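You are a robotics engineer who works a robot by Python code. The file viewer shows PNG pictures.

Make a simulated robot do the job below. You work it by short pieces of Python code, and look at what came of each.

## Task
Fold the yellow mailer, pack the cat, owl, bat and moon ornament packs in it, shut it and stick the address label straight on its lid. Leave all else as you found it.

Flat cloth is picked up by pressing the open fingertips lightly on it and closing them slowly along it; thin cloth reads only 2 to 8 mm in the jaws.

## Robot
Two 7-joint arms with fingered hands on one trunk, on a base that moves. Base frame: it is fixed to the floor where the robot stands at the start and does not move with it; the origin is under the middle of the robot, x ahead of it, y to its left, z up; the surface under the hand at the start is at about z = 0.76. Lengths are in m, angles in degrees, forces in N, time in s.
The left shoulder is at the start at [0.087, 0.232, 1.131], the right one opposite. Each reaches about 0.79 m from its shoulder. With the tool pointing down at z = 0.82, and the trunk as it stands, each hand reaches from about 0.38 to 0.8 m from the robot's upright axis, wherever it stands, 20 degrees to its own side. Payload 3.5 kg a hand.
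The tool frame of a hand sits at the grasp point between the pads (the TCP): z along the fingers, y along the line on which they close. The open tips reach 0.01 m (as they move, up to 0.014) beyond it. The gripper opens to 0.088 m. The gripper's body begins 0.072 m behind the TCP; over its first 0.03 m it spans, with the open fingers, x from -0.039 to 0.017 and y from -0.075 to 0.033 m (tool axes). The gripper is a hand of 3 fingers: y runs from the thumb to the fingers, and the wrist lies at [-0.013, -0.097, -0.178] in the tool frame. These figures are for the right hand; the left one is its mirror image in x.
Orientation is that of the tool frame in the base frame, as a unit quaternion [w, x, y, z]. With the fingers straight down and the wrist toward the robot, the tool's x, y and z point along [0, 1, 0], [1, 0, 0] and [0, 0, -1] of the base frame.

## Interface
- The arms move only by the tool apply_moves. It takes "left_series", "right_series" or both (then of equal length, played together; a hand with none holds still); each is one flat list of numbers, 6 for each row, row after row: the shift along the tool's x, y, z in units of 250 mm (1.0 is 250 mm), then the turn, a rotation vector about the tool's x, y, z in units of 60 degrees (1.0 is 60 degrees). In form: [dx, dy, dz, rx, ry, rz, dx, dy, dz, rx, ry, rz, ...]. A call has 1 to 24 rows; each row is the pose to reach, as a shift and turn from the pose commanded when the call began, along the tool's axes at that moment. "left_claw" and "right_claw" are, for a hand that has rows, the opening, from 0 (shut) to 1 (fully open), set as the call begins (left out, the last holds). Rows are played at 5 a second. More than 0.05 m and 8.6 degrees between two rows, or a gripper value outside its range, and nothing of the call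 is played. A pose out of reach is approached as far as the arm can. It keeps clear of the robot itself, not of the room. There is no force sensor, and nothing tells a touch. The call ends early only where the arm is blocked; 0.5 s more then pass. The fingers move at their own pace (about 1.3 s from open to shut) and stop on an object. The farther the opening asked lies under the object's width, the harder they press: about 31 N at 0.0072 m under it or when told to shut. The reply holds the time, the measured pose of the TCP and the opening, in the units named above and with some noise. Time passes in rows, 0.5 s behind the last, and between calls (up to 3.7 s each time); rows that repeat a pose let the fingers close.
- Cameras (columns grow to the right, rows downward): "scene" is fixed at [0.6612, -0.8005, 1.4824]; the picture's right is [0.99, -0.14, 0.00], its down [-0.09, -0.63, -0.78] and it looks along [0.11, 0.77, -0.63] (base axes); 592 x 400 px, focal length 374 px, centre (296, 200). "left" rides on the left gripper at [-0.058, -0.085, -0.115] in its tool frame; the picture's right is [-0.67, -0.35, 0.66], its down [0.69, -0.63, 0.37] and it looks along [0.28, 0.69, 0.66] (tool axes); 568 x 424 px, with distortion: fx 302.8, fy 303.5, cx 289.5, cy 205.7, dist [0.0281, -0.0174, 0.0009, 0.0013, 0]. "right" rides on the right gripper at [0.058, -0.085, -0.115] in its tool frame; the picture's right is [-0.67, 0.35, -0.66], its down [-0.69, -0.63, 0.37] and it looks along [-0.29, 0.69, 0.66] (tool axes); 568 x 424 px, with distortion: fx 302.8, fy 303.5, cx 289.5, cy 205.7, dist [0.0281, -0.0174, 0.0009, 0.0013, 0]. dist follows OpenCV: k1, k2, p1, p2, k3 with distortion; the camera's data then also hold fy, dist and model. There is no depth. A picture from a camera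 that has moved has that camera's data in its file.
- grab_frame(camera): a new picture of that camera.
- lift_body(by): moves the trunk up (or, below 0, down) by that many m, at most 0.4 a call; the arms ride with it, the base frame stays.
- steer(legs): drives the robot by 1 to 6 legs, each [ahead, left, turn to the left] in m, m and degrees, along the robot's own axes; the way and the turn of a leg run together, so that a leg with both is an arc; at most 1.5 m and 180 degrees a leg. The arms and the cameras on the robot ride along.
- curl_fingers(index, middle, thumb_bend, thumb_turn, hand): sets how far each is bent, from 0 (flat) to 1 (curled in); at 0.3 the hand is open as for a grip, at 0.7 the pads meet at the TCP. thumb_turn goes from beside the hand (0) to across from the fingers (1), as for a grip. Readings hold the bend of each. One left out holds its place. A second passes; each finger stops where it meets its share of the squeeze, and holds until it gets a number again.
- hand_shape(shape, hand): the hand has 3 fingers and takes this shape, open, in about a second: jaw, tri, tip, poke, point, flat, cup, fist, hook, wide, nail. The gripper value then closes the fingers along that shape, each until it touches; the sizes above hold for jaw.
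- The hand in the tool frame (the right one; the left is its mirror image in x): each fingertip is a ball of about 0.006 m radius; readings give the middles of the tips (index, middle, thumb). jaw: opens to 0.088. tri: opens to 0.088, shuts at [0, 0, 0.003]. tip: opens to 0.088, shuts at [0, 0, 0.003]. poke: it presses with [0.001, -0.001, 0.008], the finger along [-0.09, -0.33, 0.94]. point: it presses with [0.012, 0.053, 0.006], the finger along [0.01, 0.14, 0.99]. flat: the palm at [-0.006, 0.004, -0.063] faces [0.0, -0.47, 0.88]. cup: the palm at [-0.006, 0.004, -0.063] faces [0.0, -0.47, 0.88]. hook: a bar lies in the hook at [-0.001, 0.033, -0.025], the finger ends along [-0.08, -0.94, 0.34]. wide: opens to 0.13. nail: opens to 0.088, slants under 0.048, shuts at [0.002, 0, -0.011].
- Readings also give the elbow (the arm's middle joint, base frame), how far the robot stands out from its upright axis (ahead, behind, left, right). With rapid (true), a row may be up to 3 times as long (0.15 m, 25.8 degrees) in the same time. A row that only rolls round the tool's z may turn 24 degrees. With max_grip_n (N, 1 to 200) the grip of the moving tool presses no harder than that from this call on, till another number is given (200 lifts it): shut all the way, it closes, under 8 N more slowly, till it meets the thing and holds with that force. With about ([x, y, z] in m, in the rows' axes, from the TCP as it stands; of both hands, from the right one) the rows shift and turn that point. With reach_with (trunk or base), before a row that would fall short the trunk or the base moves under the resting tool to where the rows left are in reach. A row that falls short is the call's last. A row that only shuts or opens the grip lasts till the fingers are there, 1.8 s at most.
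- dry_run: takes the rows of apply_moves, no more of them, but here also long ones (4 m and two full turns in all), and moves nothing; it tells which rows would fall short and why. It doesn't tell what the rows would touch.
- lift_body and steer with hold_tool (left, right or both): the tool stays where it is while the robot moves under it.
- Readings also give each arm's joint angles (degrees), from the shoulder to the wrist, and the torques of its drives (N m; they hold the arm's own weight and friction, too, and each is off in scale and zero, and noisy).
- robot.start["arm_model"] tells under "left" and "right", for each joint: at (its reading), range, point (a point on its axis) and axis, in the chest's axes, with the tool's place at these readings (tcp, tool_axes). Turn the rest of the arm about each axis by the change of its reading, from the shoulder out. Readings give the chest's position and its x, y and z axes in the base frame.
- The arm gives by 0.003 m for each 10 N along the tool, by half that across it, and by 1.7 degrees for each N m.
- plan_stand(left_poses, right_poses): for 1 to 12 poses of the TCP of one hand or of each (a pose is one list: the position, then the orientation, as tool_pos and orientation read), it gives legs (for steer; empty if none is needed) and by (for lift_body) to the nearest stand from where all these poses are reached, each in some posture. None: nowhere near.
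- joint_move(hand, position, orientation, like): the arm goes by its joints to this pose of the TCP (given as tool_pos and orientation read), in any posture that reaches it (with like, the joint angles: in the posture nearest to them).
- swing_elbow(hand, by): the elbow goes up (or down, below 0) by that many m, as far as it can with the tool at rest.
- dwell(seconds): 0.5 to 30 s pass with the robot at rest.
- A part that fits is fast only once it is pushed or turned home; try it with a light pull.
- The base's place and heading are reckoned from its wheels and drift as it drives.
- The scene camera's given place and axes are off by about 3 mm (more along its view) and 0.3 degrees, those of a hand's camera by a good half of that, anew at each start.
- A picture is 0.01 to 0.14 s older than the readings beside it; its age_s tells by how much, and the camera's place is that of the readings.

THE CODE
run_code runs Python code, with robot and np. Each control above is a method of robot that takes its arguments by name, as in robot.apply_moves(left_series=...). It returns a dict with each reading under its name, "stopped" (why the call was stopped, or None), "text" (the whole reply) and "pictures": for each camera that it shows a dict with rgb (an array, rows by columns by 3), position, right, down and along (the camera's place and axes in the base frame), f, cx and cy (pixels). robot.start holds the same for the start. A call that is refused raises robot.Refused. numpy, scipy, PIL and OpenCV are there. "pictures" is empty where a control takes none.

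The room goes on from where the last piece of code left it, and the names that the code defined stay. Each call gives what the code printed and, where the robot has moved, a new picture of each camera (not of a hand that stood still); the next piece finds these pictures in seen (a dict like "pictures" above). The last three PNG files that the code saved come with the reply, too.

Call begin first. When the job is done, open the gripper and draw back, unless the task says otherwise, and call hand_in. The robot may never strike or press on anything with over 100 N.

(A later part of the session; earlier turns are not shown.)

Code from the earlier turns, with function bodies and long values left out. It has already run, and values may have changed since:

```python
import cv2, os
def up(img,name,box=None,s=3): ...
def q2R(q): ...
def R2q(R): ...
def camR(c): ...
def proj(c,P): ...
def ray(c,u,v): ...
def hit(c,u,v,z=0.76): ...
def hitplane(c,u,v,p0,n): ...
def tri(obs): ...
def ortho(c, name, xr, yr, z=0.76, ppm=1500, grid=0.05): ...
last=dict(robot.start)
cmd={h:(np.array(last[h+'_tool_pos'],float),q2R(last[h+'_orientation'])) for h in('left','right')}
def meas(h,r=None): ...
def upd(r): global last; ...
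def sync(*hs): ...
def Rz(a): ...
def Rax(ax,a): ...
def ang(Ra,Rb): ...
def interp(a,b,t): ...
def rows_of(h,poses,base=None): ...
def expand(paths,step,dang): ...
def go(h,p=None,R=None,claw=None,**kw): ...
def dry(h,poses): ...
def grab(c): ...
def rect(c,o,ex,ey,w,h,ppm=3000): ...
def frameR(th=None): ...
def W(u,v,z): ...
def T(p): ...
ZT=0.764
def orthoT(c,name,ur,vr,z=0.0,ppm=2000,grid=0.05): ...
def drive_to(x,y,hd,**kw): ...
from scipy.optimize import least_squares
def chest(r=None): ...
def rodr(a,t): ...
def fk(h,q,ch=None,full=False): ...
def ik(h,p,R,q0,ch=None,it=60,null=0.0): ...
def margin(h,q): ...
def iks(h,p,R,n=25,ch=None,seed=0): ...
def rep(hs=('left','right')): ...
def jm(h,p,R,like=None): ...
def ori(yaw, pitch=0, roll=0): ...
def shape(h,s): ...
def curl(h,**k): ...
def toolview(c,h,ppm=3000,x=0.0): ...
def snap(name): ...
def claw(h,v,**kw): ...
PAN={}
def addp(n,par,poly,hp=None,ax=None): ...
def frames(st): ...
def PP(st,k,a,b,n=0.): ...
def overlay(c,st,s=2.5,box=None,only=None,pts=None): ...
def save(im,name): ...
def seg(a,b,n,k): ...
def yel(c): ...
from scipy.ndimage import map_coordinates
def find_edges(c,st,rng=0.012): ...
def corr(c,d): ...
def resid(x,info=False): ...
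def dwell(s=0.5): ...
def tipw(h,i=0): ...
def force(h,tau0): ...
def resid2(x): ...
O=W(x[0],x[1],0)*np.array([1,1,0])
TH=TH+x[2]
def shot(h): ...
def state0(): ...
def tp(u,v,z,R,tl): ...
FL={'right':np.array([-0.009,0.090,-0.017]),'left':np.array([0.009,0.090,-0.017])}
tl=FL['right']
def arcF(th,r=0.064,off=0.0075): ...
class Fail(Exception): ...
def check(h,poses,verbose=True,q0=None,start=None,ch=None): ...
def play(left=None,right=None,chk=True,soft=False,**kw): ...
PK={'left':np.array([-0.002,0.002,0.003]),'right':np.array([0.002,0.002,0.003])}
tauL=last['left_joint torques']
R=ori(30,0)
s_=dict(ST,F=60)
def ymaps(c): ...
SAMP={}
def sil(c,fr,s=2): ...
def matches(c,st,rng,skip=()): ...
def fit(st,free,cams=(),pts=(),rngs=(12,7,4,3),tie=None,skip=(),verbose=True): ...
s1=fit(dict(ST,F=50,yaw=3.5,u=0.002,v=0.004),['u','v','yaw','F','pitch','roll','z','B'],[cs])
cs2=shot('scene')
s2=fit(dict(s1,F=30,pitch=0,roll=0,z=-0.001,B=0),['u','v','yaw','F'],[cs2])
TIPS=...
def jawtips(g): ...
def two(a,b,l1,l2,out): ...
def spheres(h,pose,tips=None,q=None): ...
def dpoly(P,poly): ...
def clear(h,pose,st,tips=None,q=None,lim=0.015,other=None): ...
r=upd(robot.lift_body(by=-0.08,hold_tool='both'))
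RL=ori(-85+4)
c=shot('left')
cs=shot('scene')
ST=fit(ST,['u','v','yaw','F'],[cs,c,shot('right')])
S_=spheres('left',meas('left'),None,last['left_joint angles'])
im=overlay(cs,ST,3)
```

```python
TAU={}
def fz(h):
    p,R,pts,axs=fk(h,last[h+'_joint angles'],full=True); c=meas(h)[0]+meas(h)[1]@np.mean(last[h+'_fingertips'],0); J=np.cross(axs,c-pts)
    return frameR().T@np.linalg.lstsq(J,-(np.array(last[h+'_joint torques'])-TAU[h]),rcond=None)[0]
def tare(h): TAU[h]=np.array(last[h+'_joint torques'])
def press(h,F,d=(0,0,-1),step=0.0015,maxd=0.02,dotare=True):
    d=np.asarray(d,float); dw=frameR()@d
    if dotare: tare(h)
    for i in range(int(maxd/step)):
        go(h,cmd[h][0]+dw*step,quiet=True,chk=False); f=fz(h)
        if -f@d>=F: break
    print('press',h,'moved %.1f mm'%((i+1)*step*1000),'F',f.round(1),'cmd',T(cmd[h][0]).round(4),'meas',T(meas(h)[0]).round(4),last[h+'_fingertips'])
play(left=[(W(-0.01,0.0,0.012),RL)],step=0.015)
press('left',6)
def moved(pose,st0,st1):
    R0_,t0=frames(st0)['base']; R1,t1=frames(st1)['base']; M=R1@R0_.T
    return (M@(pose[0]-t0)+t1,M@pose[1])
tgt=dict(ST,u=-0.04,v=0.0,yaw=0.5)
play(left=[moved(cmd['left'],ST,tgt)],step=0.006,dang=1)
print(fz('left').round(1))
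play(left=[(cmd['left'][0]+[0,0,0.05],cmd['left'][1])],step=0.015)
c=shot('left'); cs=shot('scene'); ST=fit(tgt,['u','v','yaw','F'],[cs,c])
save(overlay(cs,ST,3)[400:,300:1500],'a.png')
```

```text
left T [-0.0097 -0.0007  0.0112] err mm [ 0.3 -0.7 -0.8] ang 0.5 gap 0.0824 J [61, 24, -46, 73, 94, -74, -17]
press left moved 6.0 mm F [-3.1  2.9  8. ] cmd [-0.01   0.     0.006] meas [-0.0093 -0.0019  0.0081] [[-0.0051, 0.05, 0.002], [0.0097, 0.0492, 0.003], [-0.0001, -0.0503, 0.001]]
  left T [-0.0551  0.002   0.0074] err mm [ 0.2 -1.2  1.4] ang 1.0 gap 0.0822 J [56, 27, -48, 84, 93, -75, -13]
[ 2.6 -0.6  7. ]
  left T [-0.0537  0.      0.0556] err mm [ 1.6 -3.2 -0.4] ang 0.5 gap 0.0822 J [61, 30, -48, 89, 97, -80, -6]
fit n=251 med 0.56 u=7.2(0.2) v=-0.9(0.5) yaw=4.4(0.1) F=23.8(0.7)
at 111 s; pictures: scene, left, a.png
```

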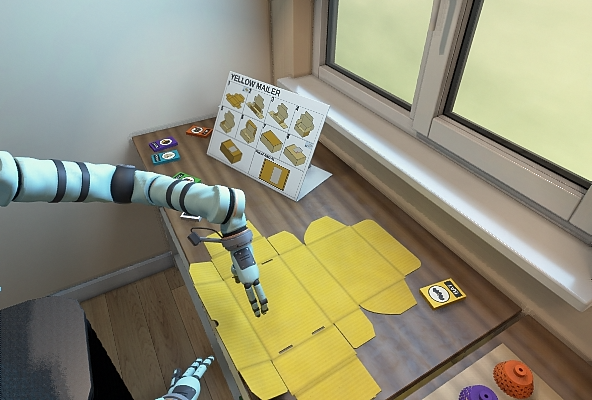

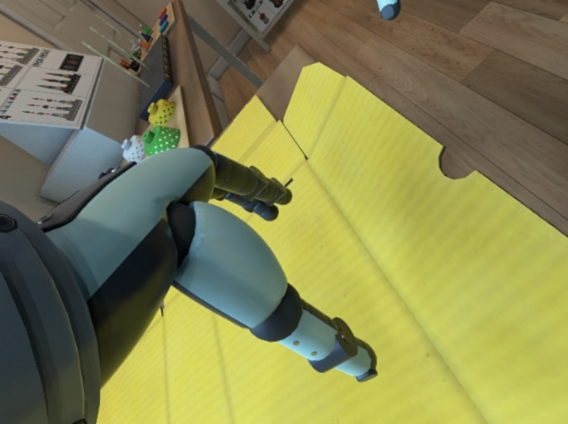

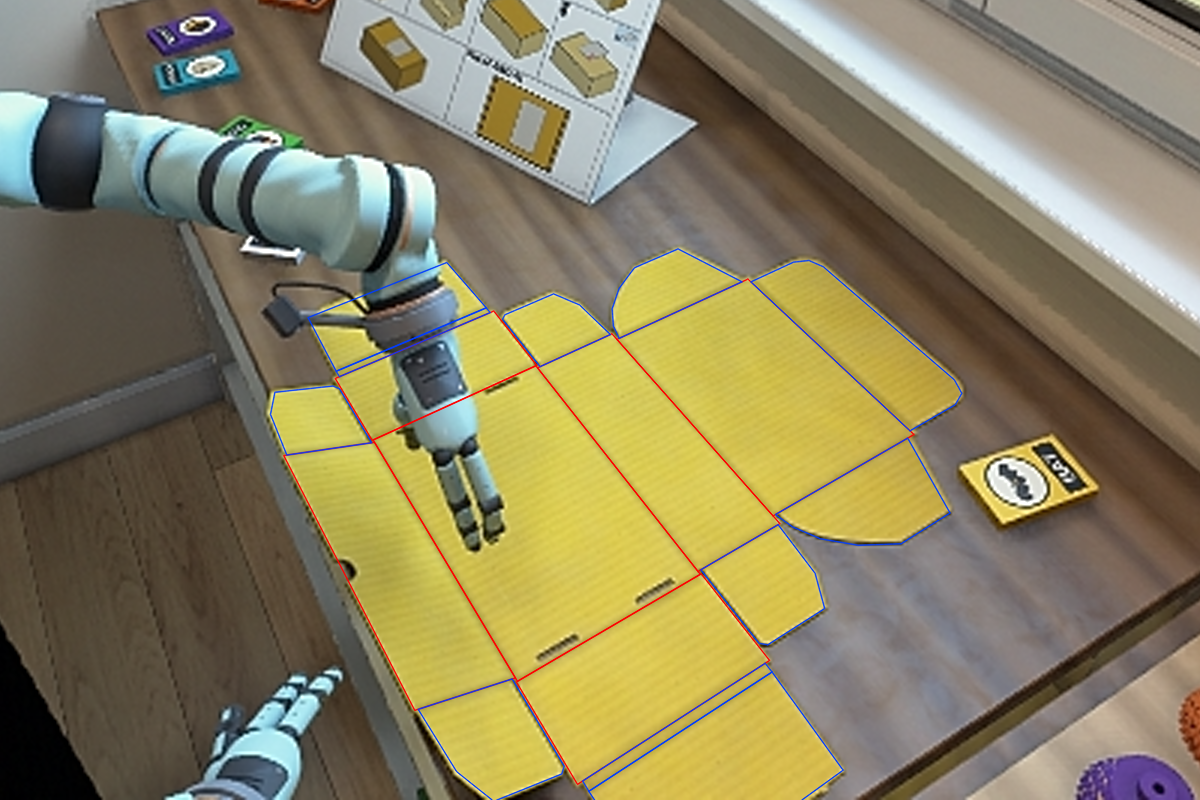

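```python
play(left=[(W(-0.02,0.08,0.09),ori(-60,10))],quiet=True)
shape('left','flat'); dwell(1); print(last['left_fingertips'])
RL=ori(-60,15)
tt=np.array(last['left_fingertips']); print((tt@RL.T)[:,2])
play(left=[tp(0.04,0.0,0.04,RL,FL['left']),tp(0.04,0.0,0.011,RL,FL['left'])],step=0.02)
press('left',5)
tgt=dict(ST,u=-0.04,v=0.0,yaw=ST['yaw'])
play(left=[moved(cmd['left'],ST,tgt)],step=0.006,dang=1)
print(fz('left').round(1),last['left_fingertips'])
play(left=[(cmd['left'][0]+[0,0,0.05],cmd['left'][1])],step=0.015)
c=shot('left'); cs=shot('scene'); s_=fit(dict(ST,u=-0.02),['u','v','yaw','F'],[cs,c],rngs=(20,12,7,4,3))
save(overlay(cs,s_,3)[400:,300:1500],'a.png')
```

```text
left flat [0.04, 0.04, 0.32, 0.28] [[-0.0095, 0.0775, -0.0156], [0.0093, 0.0845, -0.0115], [-0.0415, 0.0415, -0.0361]] 0.0002
[[-0.0088, 0.0786, -0.0172], [0.0089, 0.0896, -0.0157], [-0.0333, 0.047, -0.0402]]
[0.0369571  0.03835522 0.05099471]
  left T [-0.01    0.0651 -0.0291] err mm [-1.  -1.9 -0.4] ang 0.1 gap 0.0002 J [41, 32, -38, 86, 79, -50, -16]
press left moved 10.5 mm F [-1.9  2.1  5.2] cmd [-0.0091  0.067  -0.0392] meas [-0.0097  0.0662 -0.0382] [[-0.0095, 0.0813, -0.0219], [0.0089, 0.0908, -0.0186], [-0.0333, 0.047, -0.0402]]
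  left T [-0.0546  0.0663 -0.0367] err mm [ 1.6 -1.6  2.5] ang 1.1 gap 0.0 J [34, 34, -38, 96, 72, -49, -10]
[ 4.4 -1.3  7.3] [[-0.0092, 0.0803, -0.019], [0.009, 0.089, -0.0161], [-0.0333, 0.047, -0.0402]]
  left T [-0.0554  0.066   0.0103] err mm [ 0.8 -1.9 -0.5] ang 0.2 gap 0.0 J [37, 37, -36, 103, 73, -56, -1]
fit n=244 med 0.50 u=1.8(0.4) v=0.5(0.6) yaw=4.0(0.1) F=21.4(0.7)
at 125 s; pictures: scene, left, a.png
```

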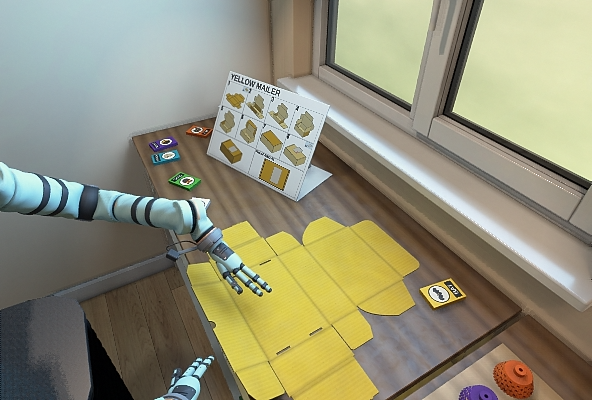

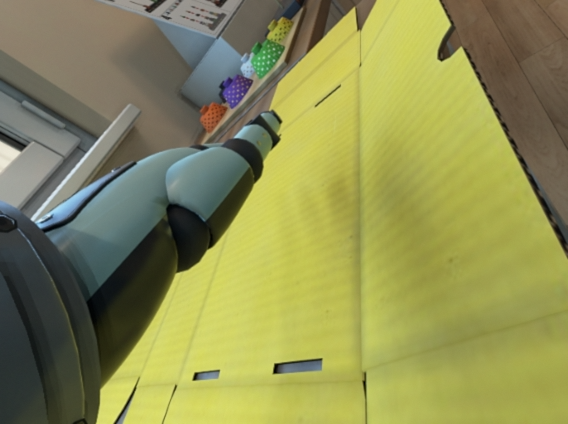

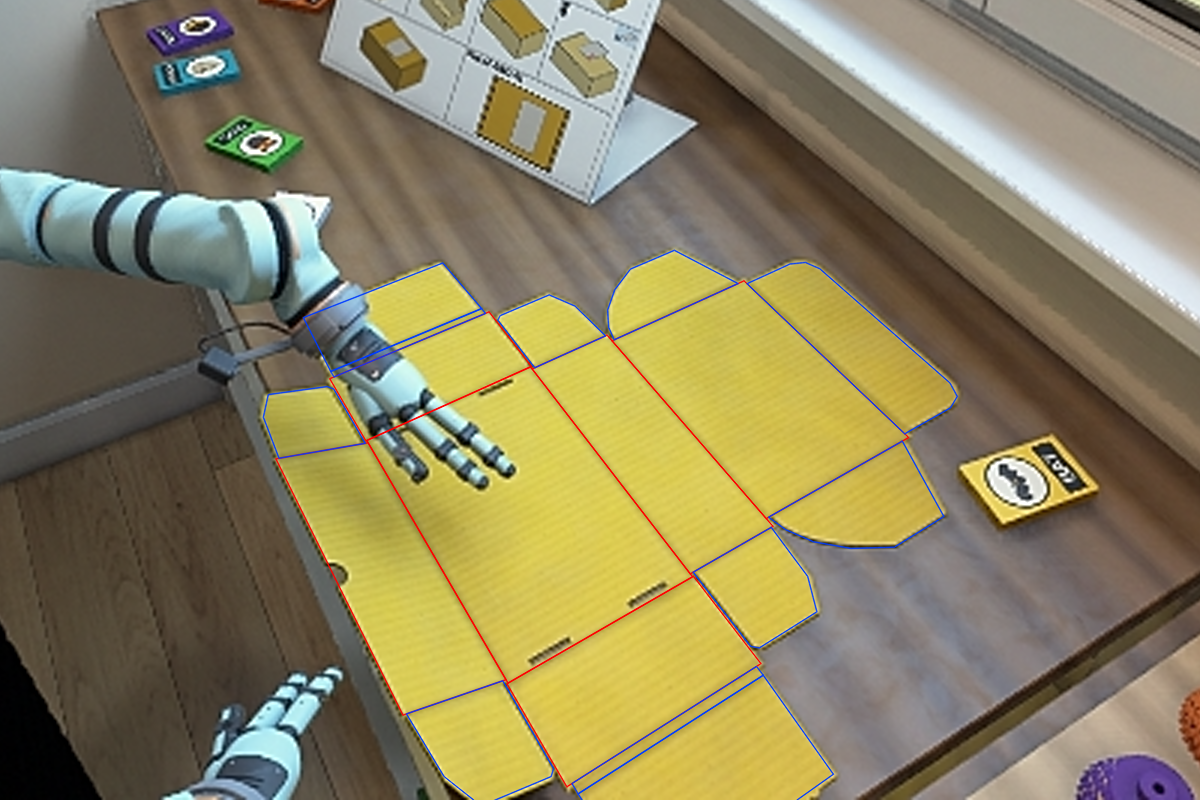

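```python
ST=s_
def chest_at(z):
    x0,y0,h0=last['robot x, y, heading']; f=(z-1.1132)/0.087
    return (np.array([x0,y0,z])+Rz(h0)@np.array([0.03-0.03*f,0,0]), Rz(h0)@Rax([0,1,0],10.6-5.55*f))
print(chest_at(last['chest position'][2])[0],last['chest position'])
def BW(u,v,z,st=None):
    st=st or ST; return W(st['u'],st['v'],0)+Rz(TH+st['yaw'])@np.array([u,v,z])
def bo(yaw,pitch=0,roll=0,st=None): return ori(yaw+(st or ST)['yaw'],pitch,roll)
def tilt_state(a,dF=6):
    s=dict(ST); t=np.radians(a); s['pitch']=a; s['B']=a; s['F']=ST['F']+dF
    d=0.076*(1-np.cos(t)); s['u']+=d*np.cos(np.radians(ST['yaw'])); s['v']+=d*np.sin(np.radians(ST['yaw'])); s['z']=-0.001+0.076*np.sin(t); return s
for cz in (1.115,1.07,1.03):
    ch=chest_at(cz); print('cz',cz)
    for yaw,roll in ((-90,0),(-75,0),(-75,10)):
        po=(BW(0.115,0.0,0.006),bo(yaw,0,roll)); q,e=ik('left',*po,[61,24,-46,73,94,-74,-17],ch,null=0.2)
        print('  L',yaw,roll,q.round(),round(e,4),clear('left',po,tilt_state(55),'jaw',None,0.03))
    for yaw,pt in((30,10),(45,10),(45,25),(60,20)):
        q=np.array([2,45,-27,126,65,-71,7.]); out=[]
        for a in(0,20,40,55):
            s=tilt_state(a); R=bo(yaw,pt); po=(PP(s,'F',-0.135,0.0,-0.007)-R@FL['right'],R); q,e=ik('right',*po,q,ch,null=0.2); out.append((round(q[3]),round(margin('right',q)),round(e,3)))
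            if a==0: cl=clear('right',po,s,'flat',None,0.005)
        print('  R',yaw,pt,out,cl)
```

```text
[ 0.19004229 -0.46184052  1.117     ] [0.1879, -0.4634, 1.117]
cz 1.115
  L -90 0 [ 86.   3. -25.   3.  96. -77. -63.] 0.0529 {'middle-B': -3, 'index-B': -2, 'thumb-B': -1, 'middle-table': -1, 'index-table': 0, 'thumb-table': 1, 'middle-lid': 22, 'index-base': 27}
  L -75 0 [ 85.   2. -26.   3.  92. -67. -53.] 0.025 {'middle-B': -3, 'index-B': -2, 'thumb-B': -1, 'middle-table': -1, 'index-table': 0, 'thumb-table': 1, 'middle-lid': 10, 'cam-base': 17, 'thumb-base': 20, 'cam-F': 21, 'index-lid': 23}
  L -75 10 [ 75.   9. -36.  29.  85. -61. -42.] 0.0 {'cam-base': -6, 'index-B': -3, 'cam-F': -1, 'middle-B': -1, 'thumb-B': -1, 'index-table': -1, 'middle-table': 1, 'thumb-table': 1, 'middle-lid': 10, 'thumb-base': 20, 'index-lid': 23, 'cam-eFL': 27, 'cam-SL': 28}
  R 30 10 [(132, 12, np.float64(0.0)), (139, 5, np.float64(0.0)), (137, 7, np.float64(0.0)), (131, 13, np.float64(0.0))] {'middle-F': -2}
  R 45 10 [(130, 14, np.float64(0.0)), (136, 8, np.float64(0.0)), (133, 11, np.float64(0.0)), (125, 19, np.float64(0.0))] {'middle-F': -4}
  R 45 25 [(122, 22, np.float64(0.0)), (131, 13, np.float64(0.0)), (131, 13, np.float64(0.0)), (125, 19, np.float64(0.0))] {'middle-F': 0}
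  R 60 20 [(118, 26, np.float64(0.0)), (125, 19, np.float64(0.0)), (123, 21, np.float64(0.0)), (116, 28, np.float64(0.0))] {'middle-F': -4}
cz 1.07
  L -90 0 [ 93.   5. -14.   3.  88. -83. -58.] 0.0188 {'middle-B': -3, 'index-B': -2, 'thumb-B': -1, 'middle-table': -1, 'index-table': 0, 'thumb-table': 1, 'middle-lid': 22, 'index-base': 27}
  L -75 0 [ 81.  11. -30.  32.  91. -77. -31.] 0.0 {'middle-B': -3, 'index-B': -2, 'thumb-B': -1, 'middle-table': -1, 'index-table': 0, 'thumb-table': 1, 'middle-lid': 10, 'cam-base': 17, 'thumb-base': 20, 'cam-F': 21, 'index-lid': 23}
  L -75 10 [ 75.  17. -40.  50.  85. -69. -24.] 0.0 {'cam-base': -6, 'index-B': -3, 'cam-F': -1, 'middle-B': -1, 'thumb-B': -1, 'index-table': -1, 'middle-table': 1, 'thumb-table': 1, 'middle-lid': 10, 'thumb-base': 20, 'index-lid': 23, 'cam-eFL': 27, 'cam-SL': 28}
  R 30 10 [(141, 3, np.float64(0.0)), (143, 1, np.float64(0.039)), (143, 1, np.float64(0.002)), (135, 9, np.float64(0.0))] {'middle-F': -2}
  R 45 10 [(139, 5, np.float64(0.0)), (143, 1, np.float64(0.002)), (138, 6, np.float64(0.0)), (130, 14, np.float64(0.0))] {'middle-F': -4}
  R 45 25 [(133, 11, np.float64(0.0)), (140, 4, np.float64(0.0)), (139, 5, np.float64(0.0)), (132, 12, np.float64(0.0))] {'middle-F': 0}
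  R 60 20 [(128, 16, np.float64(0.0)), (134, 10, np.float64(0.0)), (130, 14, np.float64(0.0)), (121, 23, np.float64(0.0))] {'middle-F': -4}
cz 1.03
  L -90 0 [ 88.  12. -23.  29.  97. -93. -39.] 0.0 {'middle-B': -3, 'index-B': -2, 'thumb-B': -1, 'middle-table': -1, 'index-table': 0, 'thumb-table': 1, 'middle-lid': 22, 'index-base': 27}
  L -75 0 [ 81.  18. -33.  48.  94. -83. -17.] 0.0 {'middle-B': -3, 'index-B': -2, 'thumb-B': -1, 'middle-table': -1, 'index-table': 0, 'thumb-table': 1, 'middle-lid': 10, 'cam-base': 17, 'thumb-base': 20, 'cam-F': 21, 'index-lid': 23}
  L -75 10 [ 78.  23. -41.  61.  86. -75. -14.] 0.0 {'cam-base': -6, 'index-B': -3, 'cam-F': -1, 'middle-B': -1, 'thumb-B': -1, 'index-table': -1, 'middle-table': 1, 'thumb-table': 1, 'middle-lid': 10, 'thumb-base': 20, 'index-lid': 23, 'cam-eFL': 27, 'cam-SL': 28}
  R 30 10 [(143, 1, np.float64(0.067)), (143, 1, np.float64(0.107)), (143, 1, np.float64(0.045)), (138, 6, np.float64(0.0))] {'middle-F': -2}
  R 45 10 [(143, 1, np.float64(0.039)), (143, 1, np.float64(0.068)), (142, 2, np.float64(0.0)), (133, 11, np.float64(0.0))] {'middle-F': -4}
  R 45 25 [(141, 3, np.float64(0.0)), (143, 1, np.float64(0.055)), (143, 1, np.float64(0.014)), (136, 8, np.float64(0.0))] {'middle-F': 0}
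  R 60 20 [(136, 8, np.float64(0.0)), (140, 4, np.float64(0.0)), (134, 10, np.float64(0.0)), (125, 19, np.float64(0.0))] {'middle-F': -4}
at 125 s; pictures: none, as the robot has not moved
```

```python
play(left=[(W(0.0,0.06,0.08),ori(-70,5))],right=[tp(-0.17,-0.06,0.02,bo(55,25),FL['right'])],quiet=True)
shape('left','jaw')
r=upd(robot.lift_body(by=-0.045,hold_tool='both')); print(r['stopped'],r['chest position']); sync()
RL=bo(-75,1.2)
play(left=[(BW(0.102,0.0,0.05),RL),(BW(0.102,0.0,0.012),RL)],lc=1.0,step=0.02)
press('left',14)
R=bo(55,25)
def tiltpose(a,off=-0.007,dF=6): return (PP(tilt_state(a,dF),'F',-0.135,0.0,off)-R@FL['right'],R)
p0=tiltpose(0,-0.016,0); print(T(p0[0]+R@FL['right']),clear('right',p0,ST,'flat'))
play(right=[tp(-0.17,-0.04,0.008,R,FL['right']),p0],step=0.01)
play(right=[tiltpose(a) for a in range(0,31,3)],step=0.012)
print(fz('left').round(1))
cs=shot('scene'); save(overlay(cs,tilt_state(30),3)[400:,300:1500],'a.png')
```

```text
left jaw [0.3, 0.27, 0.32, 0.9] [[-0.0053, 0.0517, 0.0025], [0.009, 0.0541, 0.0024], [-0.0077, -0.0434, 0.0036]] 0.0821
None [0.2074, -0.4559, 1.0686]
  left T [0.1036 0.0075 0.012 ] err mm [ 0.  -0.2  0. ] ang 0.5 gap 0.0796 J [78, 19, -40, 48, 97, -75, -22]
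press left moved 12.0 mm F [-3.8  4.6 14.2] cmd [0.1035 0.0076 0.    ] meas [0.1018 0.0088 0.0068] [[-0.0049, 0.0482, 0.0022], [0.0086, 0.0507, 0.0029], [-0.0015, -0.0489, 0.0011]]
[-0.13464777 -0.00910896  0.00564593] {'middle-table': 3, 'middle-F': 7, 'index-F': 13}
  right T [-0.182  -0.0678 -0.0497] err mm [-1.4  0.5 -1.9] ang 0.5 gap 0.0 J [5, 33, -24, 128, 64, -52, -13]
  right T [-0.1389 -0.0667  0.0672] err mm [-1.6 -1.5 -0.3] ang 0.4 gap 0.0 J [23, 38, -18, 136, 72, -70, 13]
[-3.8  3.3 14.4]
at 141 s; pictures: scene, right, left, a.png
```

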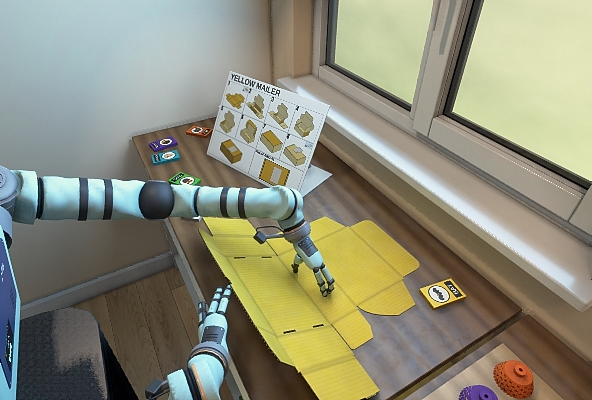

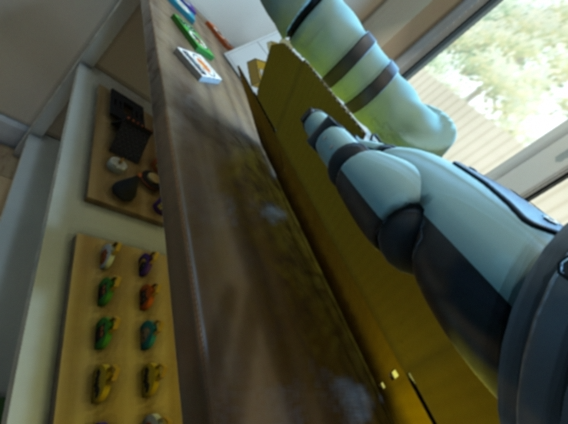

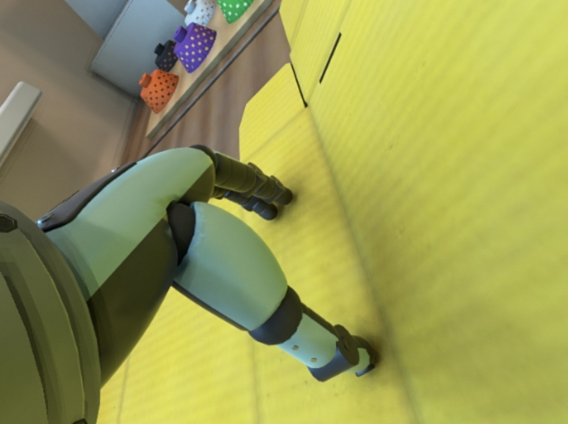

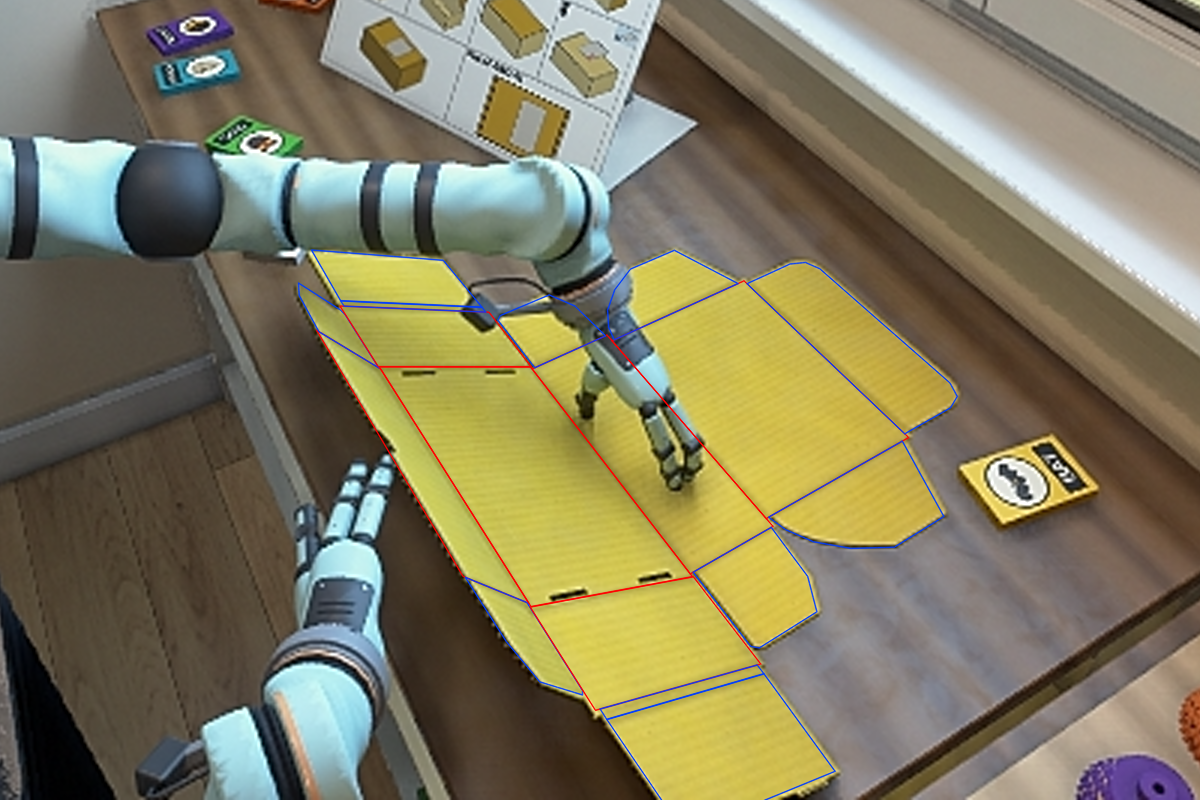

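```python
for a in (45,50,55,60): print(a,{k:v for k,v in clear('left',meas('left'),tilt_state(a),None,last['left_joint angles'],0.04).items() if k[:3] in('cam','arm','wri')})
play(right=[tiltpose(a) for a in range(33,52,3)],step=0.012)
cs=shot('scene'); s1=fit(tilt_state(51),['F'],[cs])
play(right=[tiltpose(a) for a in (45,38,30,22)]+[tiltpose(15,-0.012)],step=0.015)
dwell(1); cs2=shot('scene')
def tie(s):
    a=s['B']; t=tilt_state(a); s.update(pitch=a,u=t['u'],v=t['v'],z=t['z'])
s2=fit(tilt_state(22,0),['B','F'],[cs2],tie=tie)
save(np.hstack([overlay(cs,s1,3,(150,170,450,400)),overlay(cs2,s2,3,(150,170,450,400))]),'b.png')
```

```text
45 {'arm-eFL': -23, 'arm-F': 17, 'cam-base': 27, 'cam-F': 32, 'arm-SL': 35, 'arm-pL': 40}
50 {'arm-eFL': -37, 'arm-F': 6, 'cam-base': 16, 'cam-F': 20, 'arm-SL': 27, 'cam-eFL': 32, 'cam-SL': 33, 'arm-pL': 33, 'arm-iL': 35, 'arm-base': 38}
55 {'arm-eFL': -33, 'arm-F': -2, 'cam-base': 5, 'cam-F': 7, 'arm-SL': 18, 'cam-eFL': 23, 'cam-SL': 25, 'arm-base': 29, 'arm-pL': 29, 'arm-iL': 31}
60 {'arm-eFL': -42, 'arm-F': -11, 'cam-base': -6, 'cam-F': -5, 'arm-SL': 11, 'cam-eFL': 17, 'cam-SL': 19, 'arm-base': 20, 'arm-pL': 26, 'arm-iL': 30}
  right T [-0.085  -0.0602  0.121 ] err mm [-2.5  1.2  0.9] ang 0.4 gap 0.0 J [38, 40, -17, 129, 81, -74, 19]
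fit n=111 med 0.83 F=-60.0(50.0)
  right T [-0.1665 -0.0668  0.0143] err mm [-0.1  0.4 -1.5] ang 0.4 gap 0.0 J [12, 36, -21, 135, 66, -63, 2]
fit n=158 med 0.64 B=19.8(0.6) F=19.2(1.6)
at 150 s; pictures: scene, right, b.png
```

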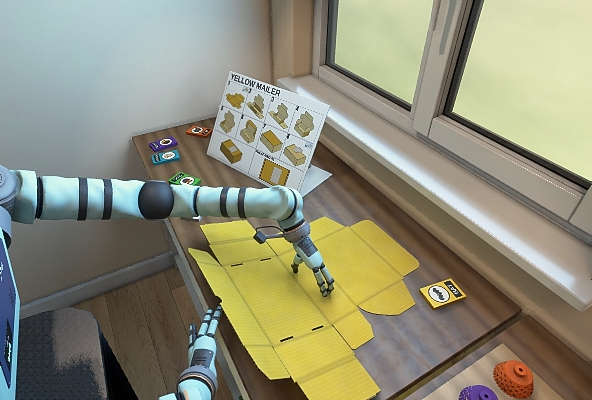

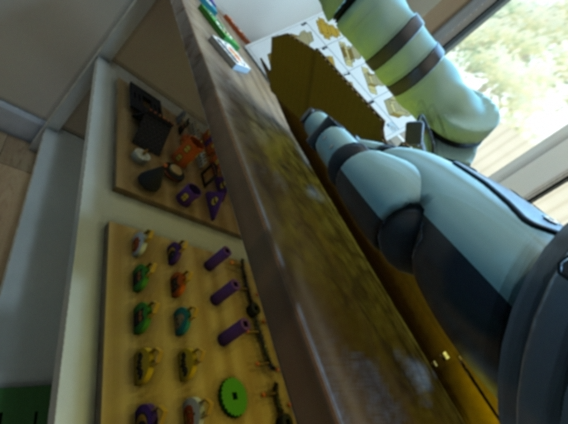

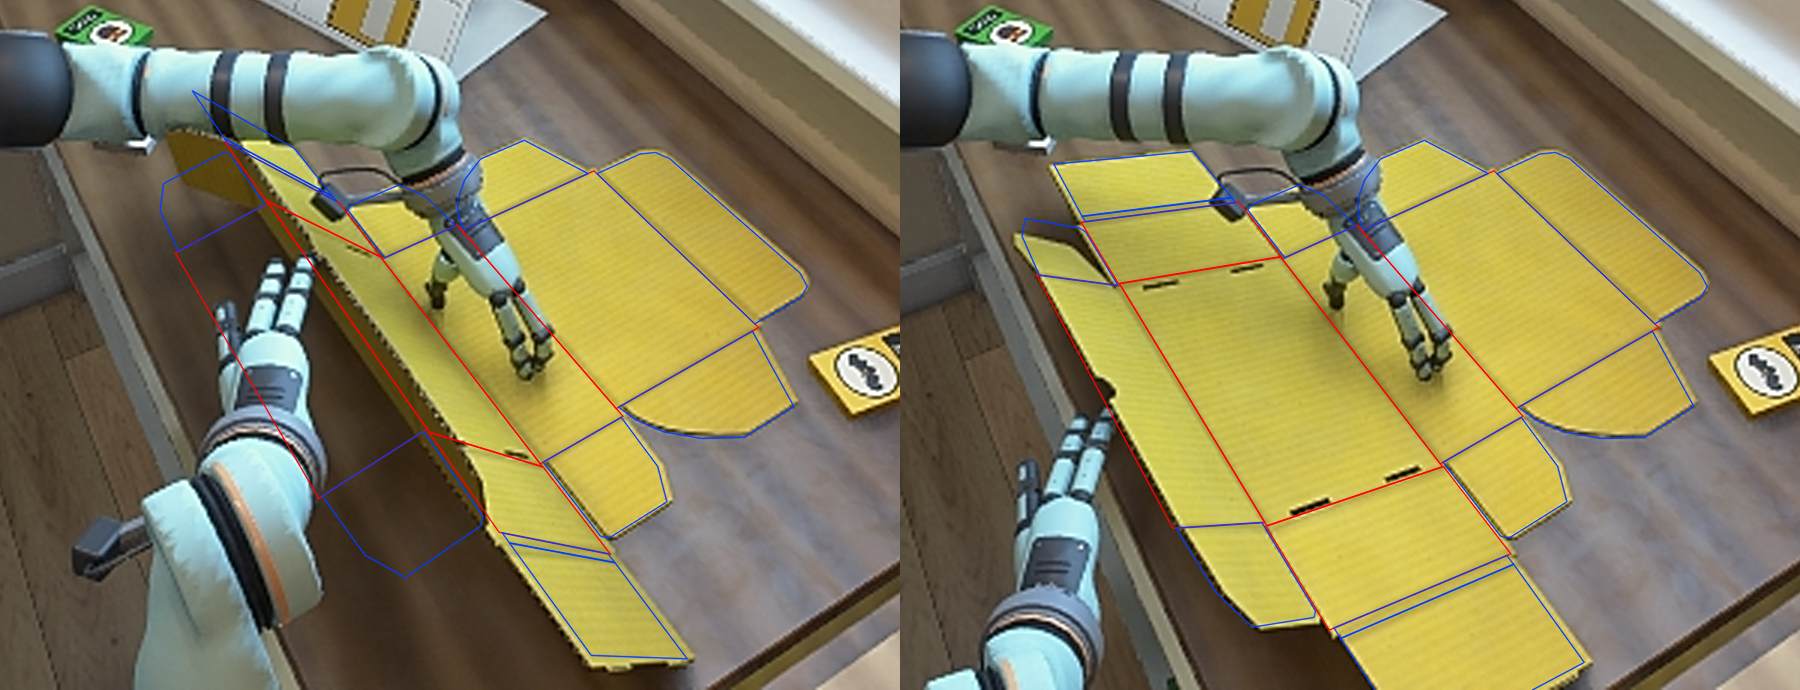

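```python
F0=20.
play(right=[(cmd['right'][0]+frameR()@np.array([-0.03,-0.10,0.0]),cmd['right'][1]),tp(-0.17,-0.28,0.12,bo(55,10),FL['right']),tp(0.0,-0.25,0.16,bo(45,10),FL['right'])])
play(left=[(BW(0.102,0.0,0.02),RL),(BW(0.08,0.02,0.16),RL)],step=0.015)
x0,y0,h0=last['robot x, y, heading']
r=upd(robot.steer(legs=[[0.08,0,0]],hold_tool='both')); print(r['stopped'],r['robot x, y, heading'],r['stands out']); rep(); sync()
cs=shot('scene'); cl=shot('left'); cr=shot('right')
s2=fit(dict(s2,eFL=-15),['B','F','eFL'],[cs,cl,cr],tie=tie)
save(overlay(cs,s2,3)[400:,300:1500],'a.png'); save(np.hstack([overlay(cl,s2,1.5),overlay(cr,s2,1.5)]),'b.png')
```

```text
right T [-0.062  -0.3095  0.1291] err mm [ 1.  -0.7  1.5] ang 0.4 gap 0.0 J [22, 89, -8, 113, 123, -55, -13]
  left T [0.08   0.0268 0.1611] err mm [-0.2  0.7  1.1] ang 0.5 gap 0.0838 J [85, 31, -38, 68, 108, -92, 1]
None [0.2375, -0.4458, 20.0] [0.589, 0.259, 0.411, 0.609]
  left T [0.0813 0.026  0.1597] err mm [ 1.1 -0.1 -0.3] ang 0.5 gap 0.0838 J [78, 39, -40, 94, 107, -90, 17]
  right T [-0.0591 -0.3086  0.1269] err mm [ 3.9  0.1 -0.7] ang 0.3 gap 0.0 J [-14, 86, 27, 127, 120, -54, -11]
fit n=266 med 0.67 B=23.6(0.5) F=10.8(1.5) eFL=-16.3(1.4)
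at 162 s; pictures: scene, right, left, a.png, b.png
```

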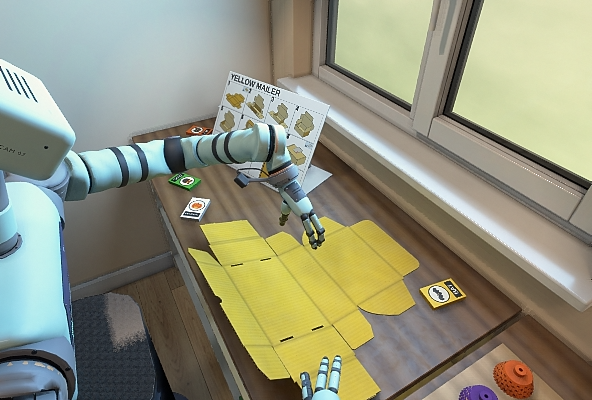

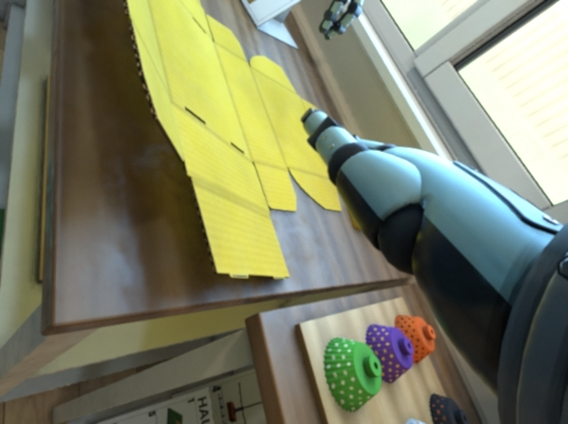

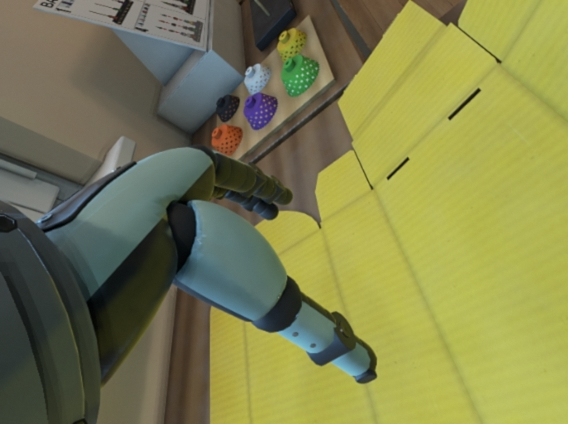

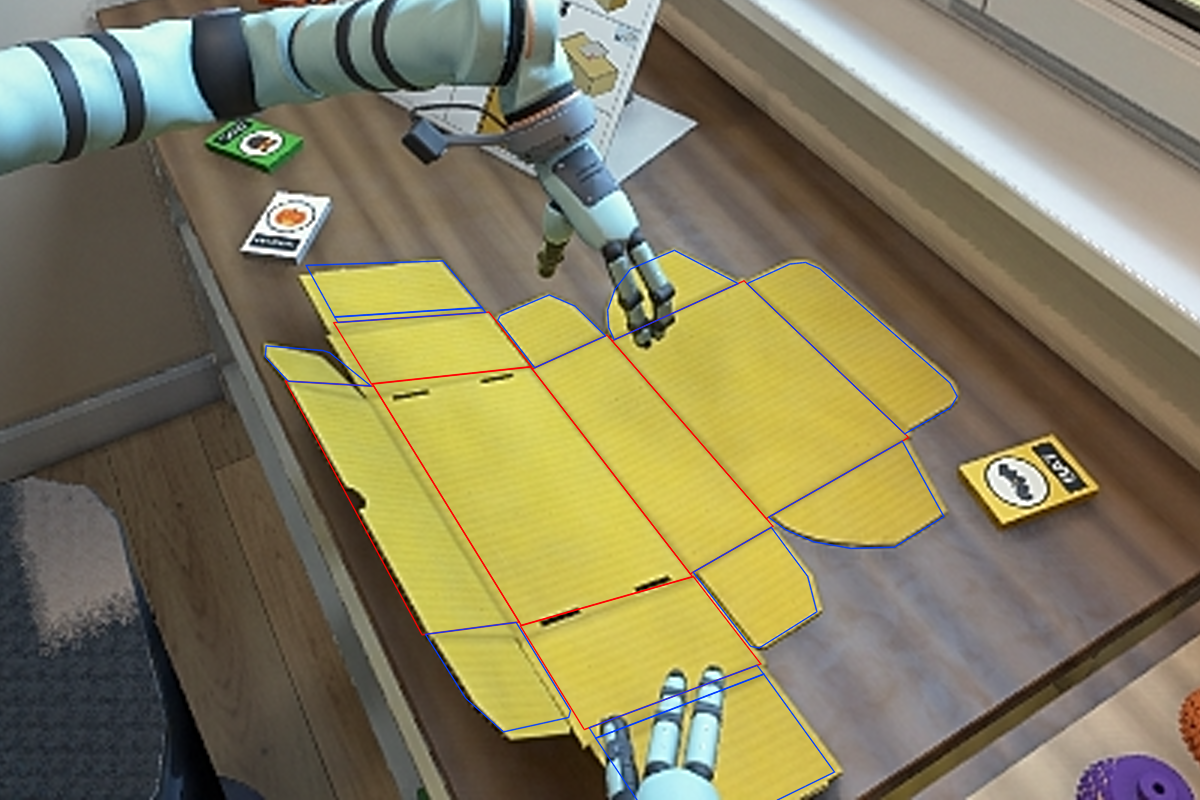

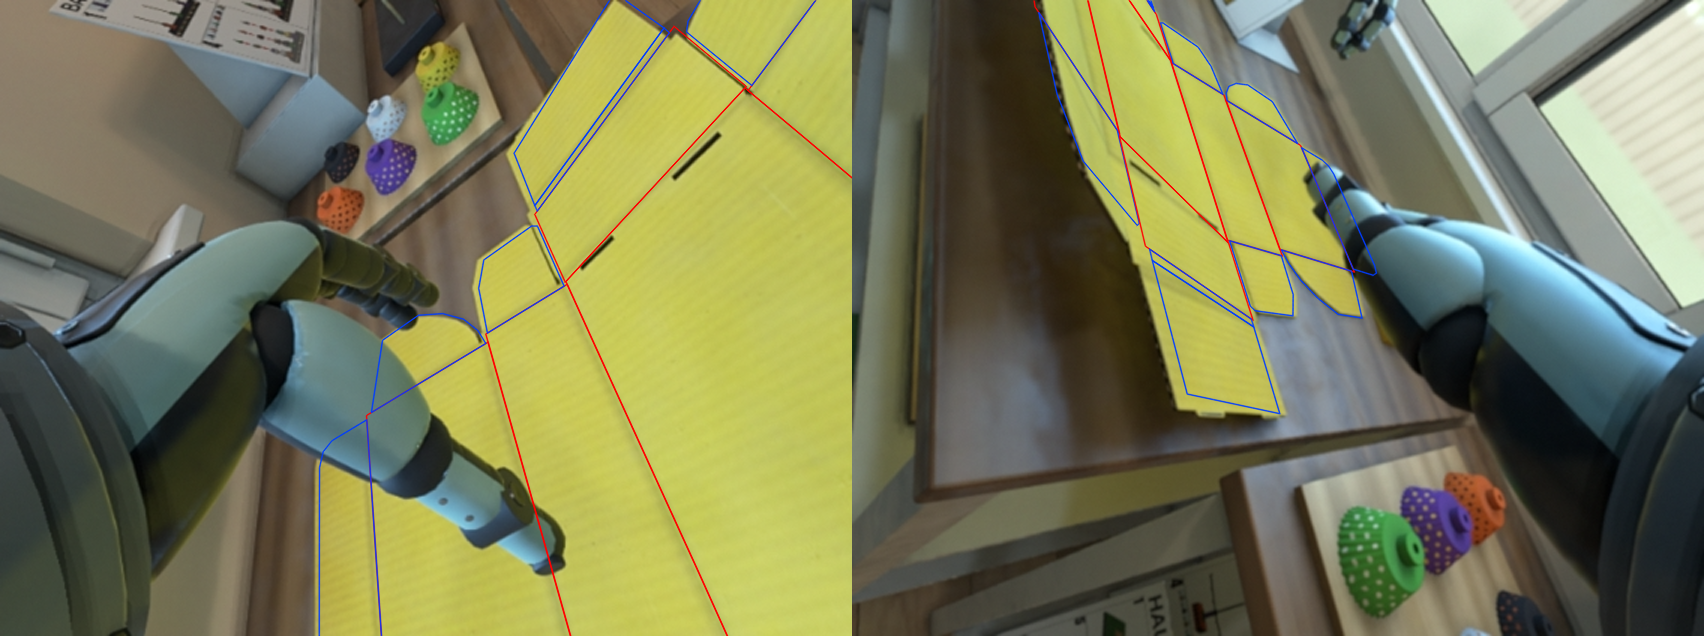

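```python
def lidstate(B,dl=0,dR=0): return dict(ST,B=B,lid=dl,dR=dR)
ST.update(eFL=-8,F=20)
for roll in (25,35):
  for yaw in (-90,-75):
    po=(BW(-0.02,0.0,0.006),bo(yaw,1.2,0)); po=(po[0],Rax(Rz(TH+ST['yaw'])@[0,1,0],-roll)@po[1])
    q,e=ik('left',*po,last['left_joint angles'],null=0.2)
    print(roll,yaw,q.round(),round(e,4),{k:v for k,v in clear('left',po,lidstate(120,10),'jaw',q,0.03).items() if not(k.split('-')[0] in('index','middle','thumb') and k.split('-')[1] in('base','table'))})
def lean(R,a): return Rax(Rz(TH+ST['yaw'])@[0,1,0],-a)@R
for yaw,pt in ((0,0),(-20,0),(-20,10),(-40,10)):
    R=bo(yaw,pt); po=(BW(-0.005,0,0.006)-R@FL['left'],R); q,e=ik('left',*po,last['left_joint angles'],null=0.2)
    print('flat',yaw,pt,q.round(),round(e,4),{k:v for k,v in clear('left',po,lidstate(120,10),'flat',q,0.03).items() if not(k.split('-')[0] in('index','middle','thumb') and k.split('-')[1] in('base','table'))})
```

```text
25 -90 [ 53.  36. -52. 119.  60. -74.   5.] 0.0 {'wrist-tuck': -19, 'arm-tuck': -18, 'arm-lid': -16, 'wrist-lid': -16, 'arm-dL': -12, 'wrist-dL': -12}
25 -75 [ 49.  35. -52. 122.  45. -75.  22.] 0.0 {'arm-tuck': 7, 'wrist-tuck': 7, 'arm-lid': 10, 'wrist-lid': 10, 'arm-dL': 13, 'wrist-dL': 13, 'cam-F': 30}
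35 -90 [ 48.  35. -53. 123.  46. -74.   4.] 0.0 {'arm-tuck': 11, 'wrist-tuck': 11, 'arm-lid': 14, 'wrist-lid': 14, 'arm-dL': 17, 'wrist-dL': 17, 'cam-F': 22}
35 -75 [ 43.  33. -53. 124.  31. -73.  19.] 0.0 {'cam-F': 7, 'thumb-F': 26}
flat 0 0 [  23.   -7.  -46.  120.   19. -134.   92.] 0.0 {'thumb-F': 21}
flat -20 0 [  49.   27.  -61.  130.   54. -125.  109.] 0.0 {'thumb-F': 19}
flat -20 10 [  28.   19.  -53.  130.   22. -109.   82.] 0.0 {'thumb-F': 4, 'palm-F': 24}
flat -40 10 [ 33.  37. -50. 132.  35. -85.  63.] 0.0 {'thumb-F': 5, 'palm-F': 30}
at 162 s; pictures: none, as the robot has not moved
```

```python
RL=bo(-80,2,33); po=(BW(-0.02,0.0,0.006),RL)
q,e=ik('left',*po,last['left_joint angles'],null=0.2); print(q.round(),clear('left',po,lidstate(120,10),'jaw',q,0.025))
sb=dict(tilt_state(18,0),eFL=-16)
print(clear('left',(BW(-0.015,0.0,0.05),RL),sb,'jaw',None,0.02))
```

```text
[ 51.  34. -57. 123.  41. -81.  21.] {'index-base': -3, 'thumb-base': -2, 'index-table': -1, 'thumb-table': 0, 'middle-base': 4, 'middle-table': 6, 'arm-tuck': 18, 'wrist-tuck': 18, 'wrist-lid': 21, 'cam-F': 22, 'arm-lid': 24}
{'cam-F': 0, 'thumb-base': 9, 'index-base': 12}
at 162 s; pictures: none, as the robot has not moved
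```

```python
R1=bo(-80,2,10)
play(left=[(BW(-0.015,0.0,0.07),R1)])
play(left=[(BW(-0.02,0.0,0.018),R1)],step=0.006)
play(left=[(BW(-0.02,0.0,0.013),RL)],step=0.006,dang=4)
press('left',14)
cs=shot('scene'); cl=shot('left'); cr=shot('right')
s1=fit(dict(ST,B=18),['u','v','yaw','B','F','eFL','lid'],[cs,cl,cr])
save(overlay(cs,s1,3)[400:,300:1500],'a.png'); save(np.hstack([overlay(cl,s1,1.5),overlay(cr,s1,1.5)]),'b.png')
```

```text
left T [-0.0138 -0.0013  0.0699] err mm [-0.6 -0.7 -0.1] ang 0.6 gap 0.0838 J [64, 38, -48, 118, 80, -84, 25]
  left T [-0.0185 -0.0014  0.0192] err mm [-0.3 -0.5  1.2] ang 0.6 gap 0.0838 J [57, 36, -50, 116, 73, -79, 20]
  left T [-0.0188 -0.0021  0.0138] err mm [-0.6 -1.2  0.8] ang 0.2 gap 0.0838 J [52, 33, -56, 124, 43, -83, 21]
press left moved 13.5 mm F [ 2.9 -4.8 16.4] cmd [-0.0182 -0.0009 -0.0005] meas [-0.0195 -0.0044  0.0056] [[-0.0036, 0.047, 0.0025], [0.0092, 0.0505, 0.0031], [0.0013, -0.0521, 0.0011]]
fit n=314 med 0.49 u=1.3(0.4) v=-3.8(0.6) yaw=4.8(0.1) B=19.4(0.6) F=22.9(0.5) eFL=-6.6(5.4) lid=-1.0(0.8)
at 173 s; pictures: scene, left, a.png, b.png
```

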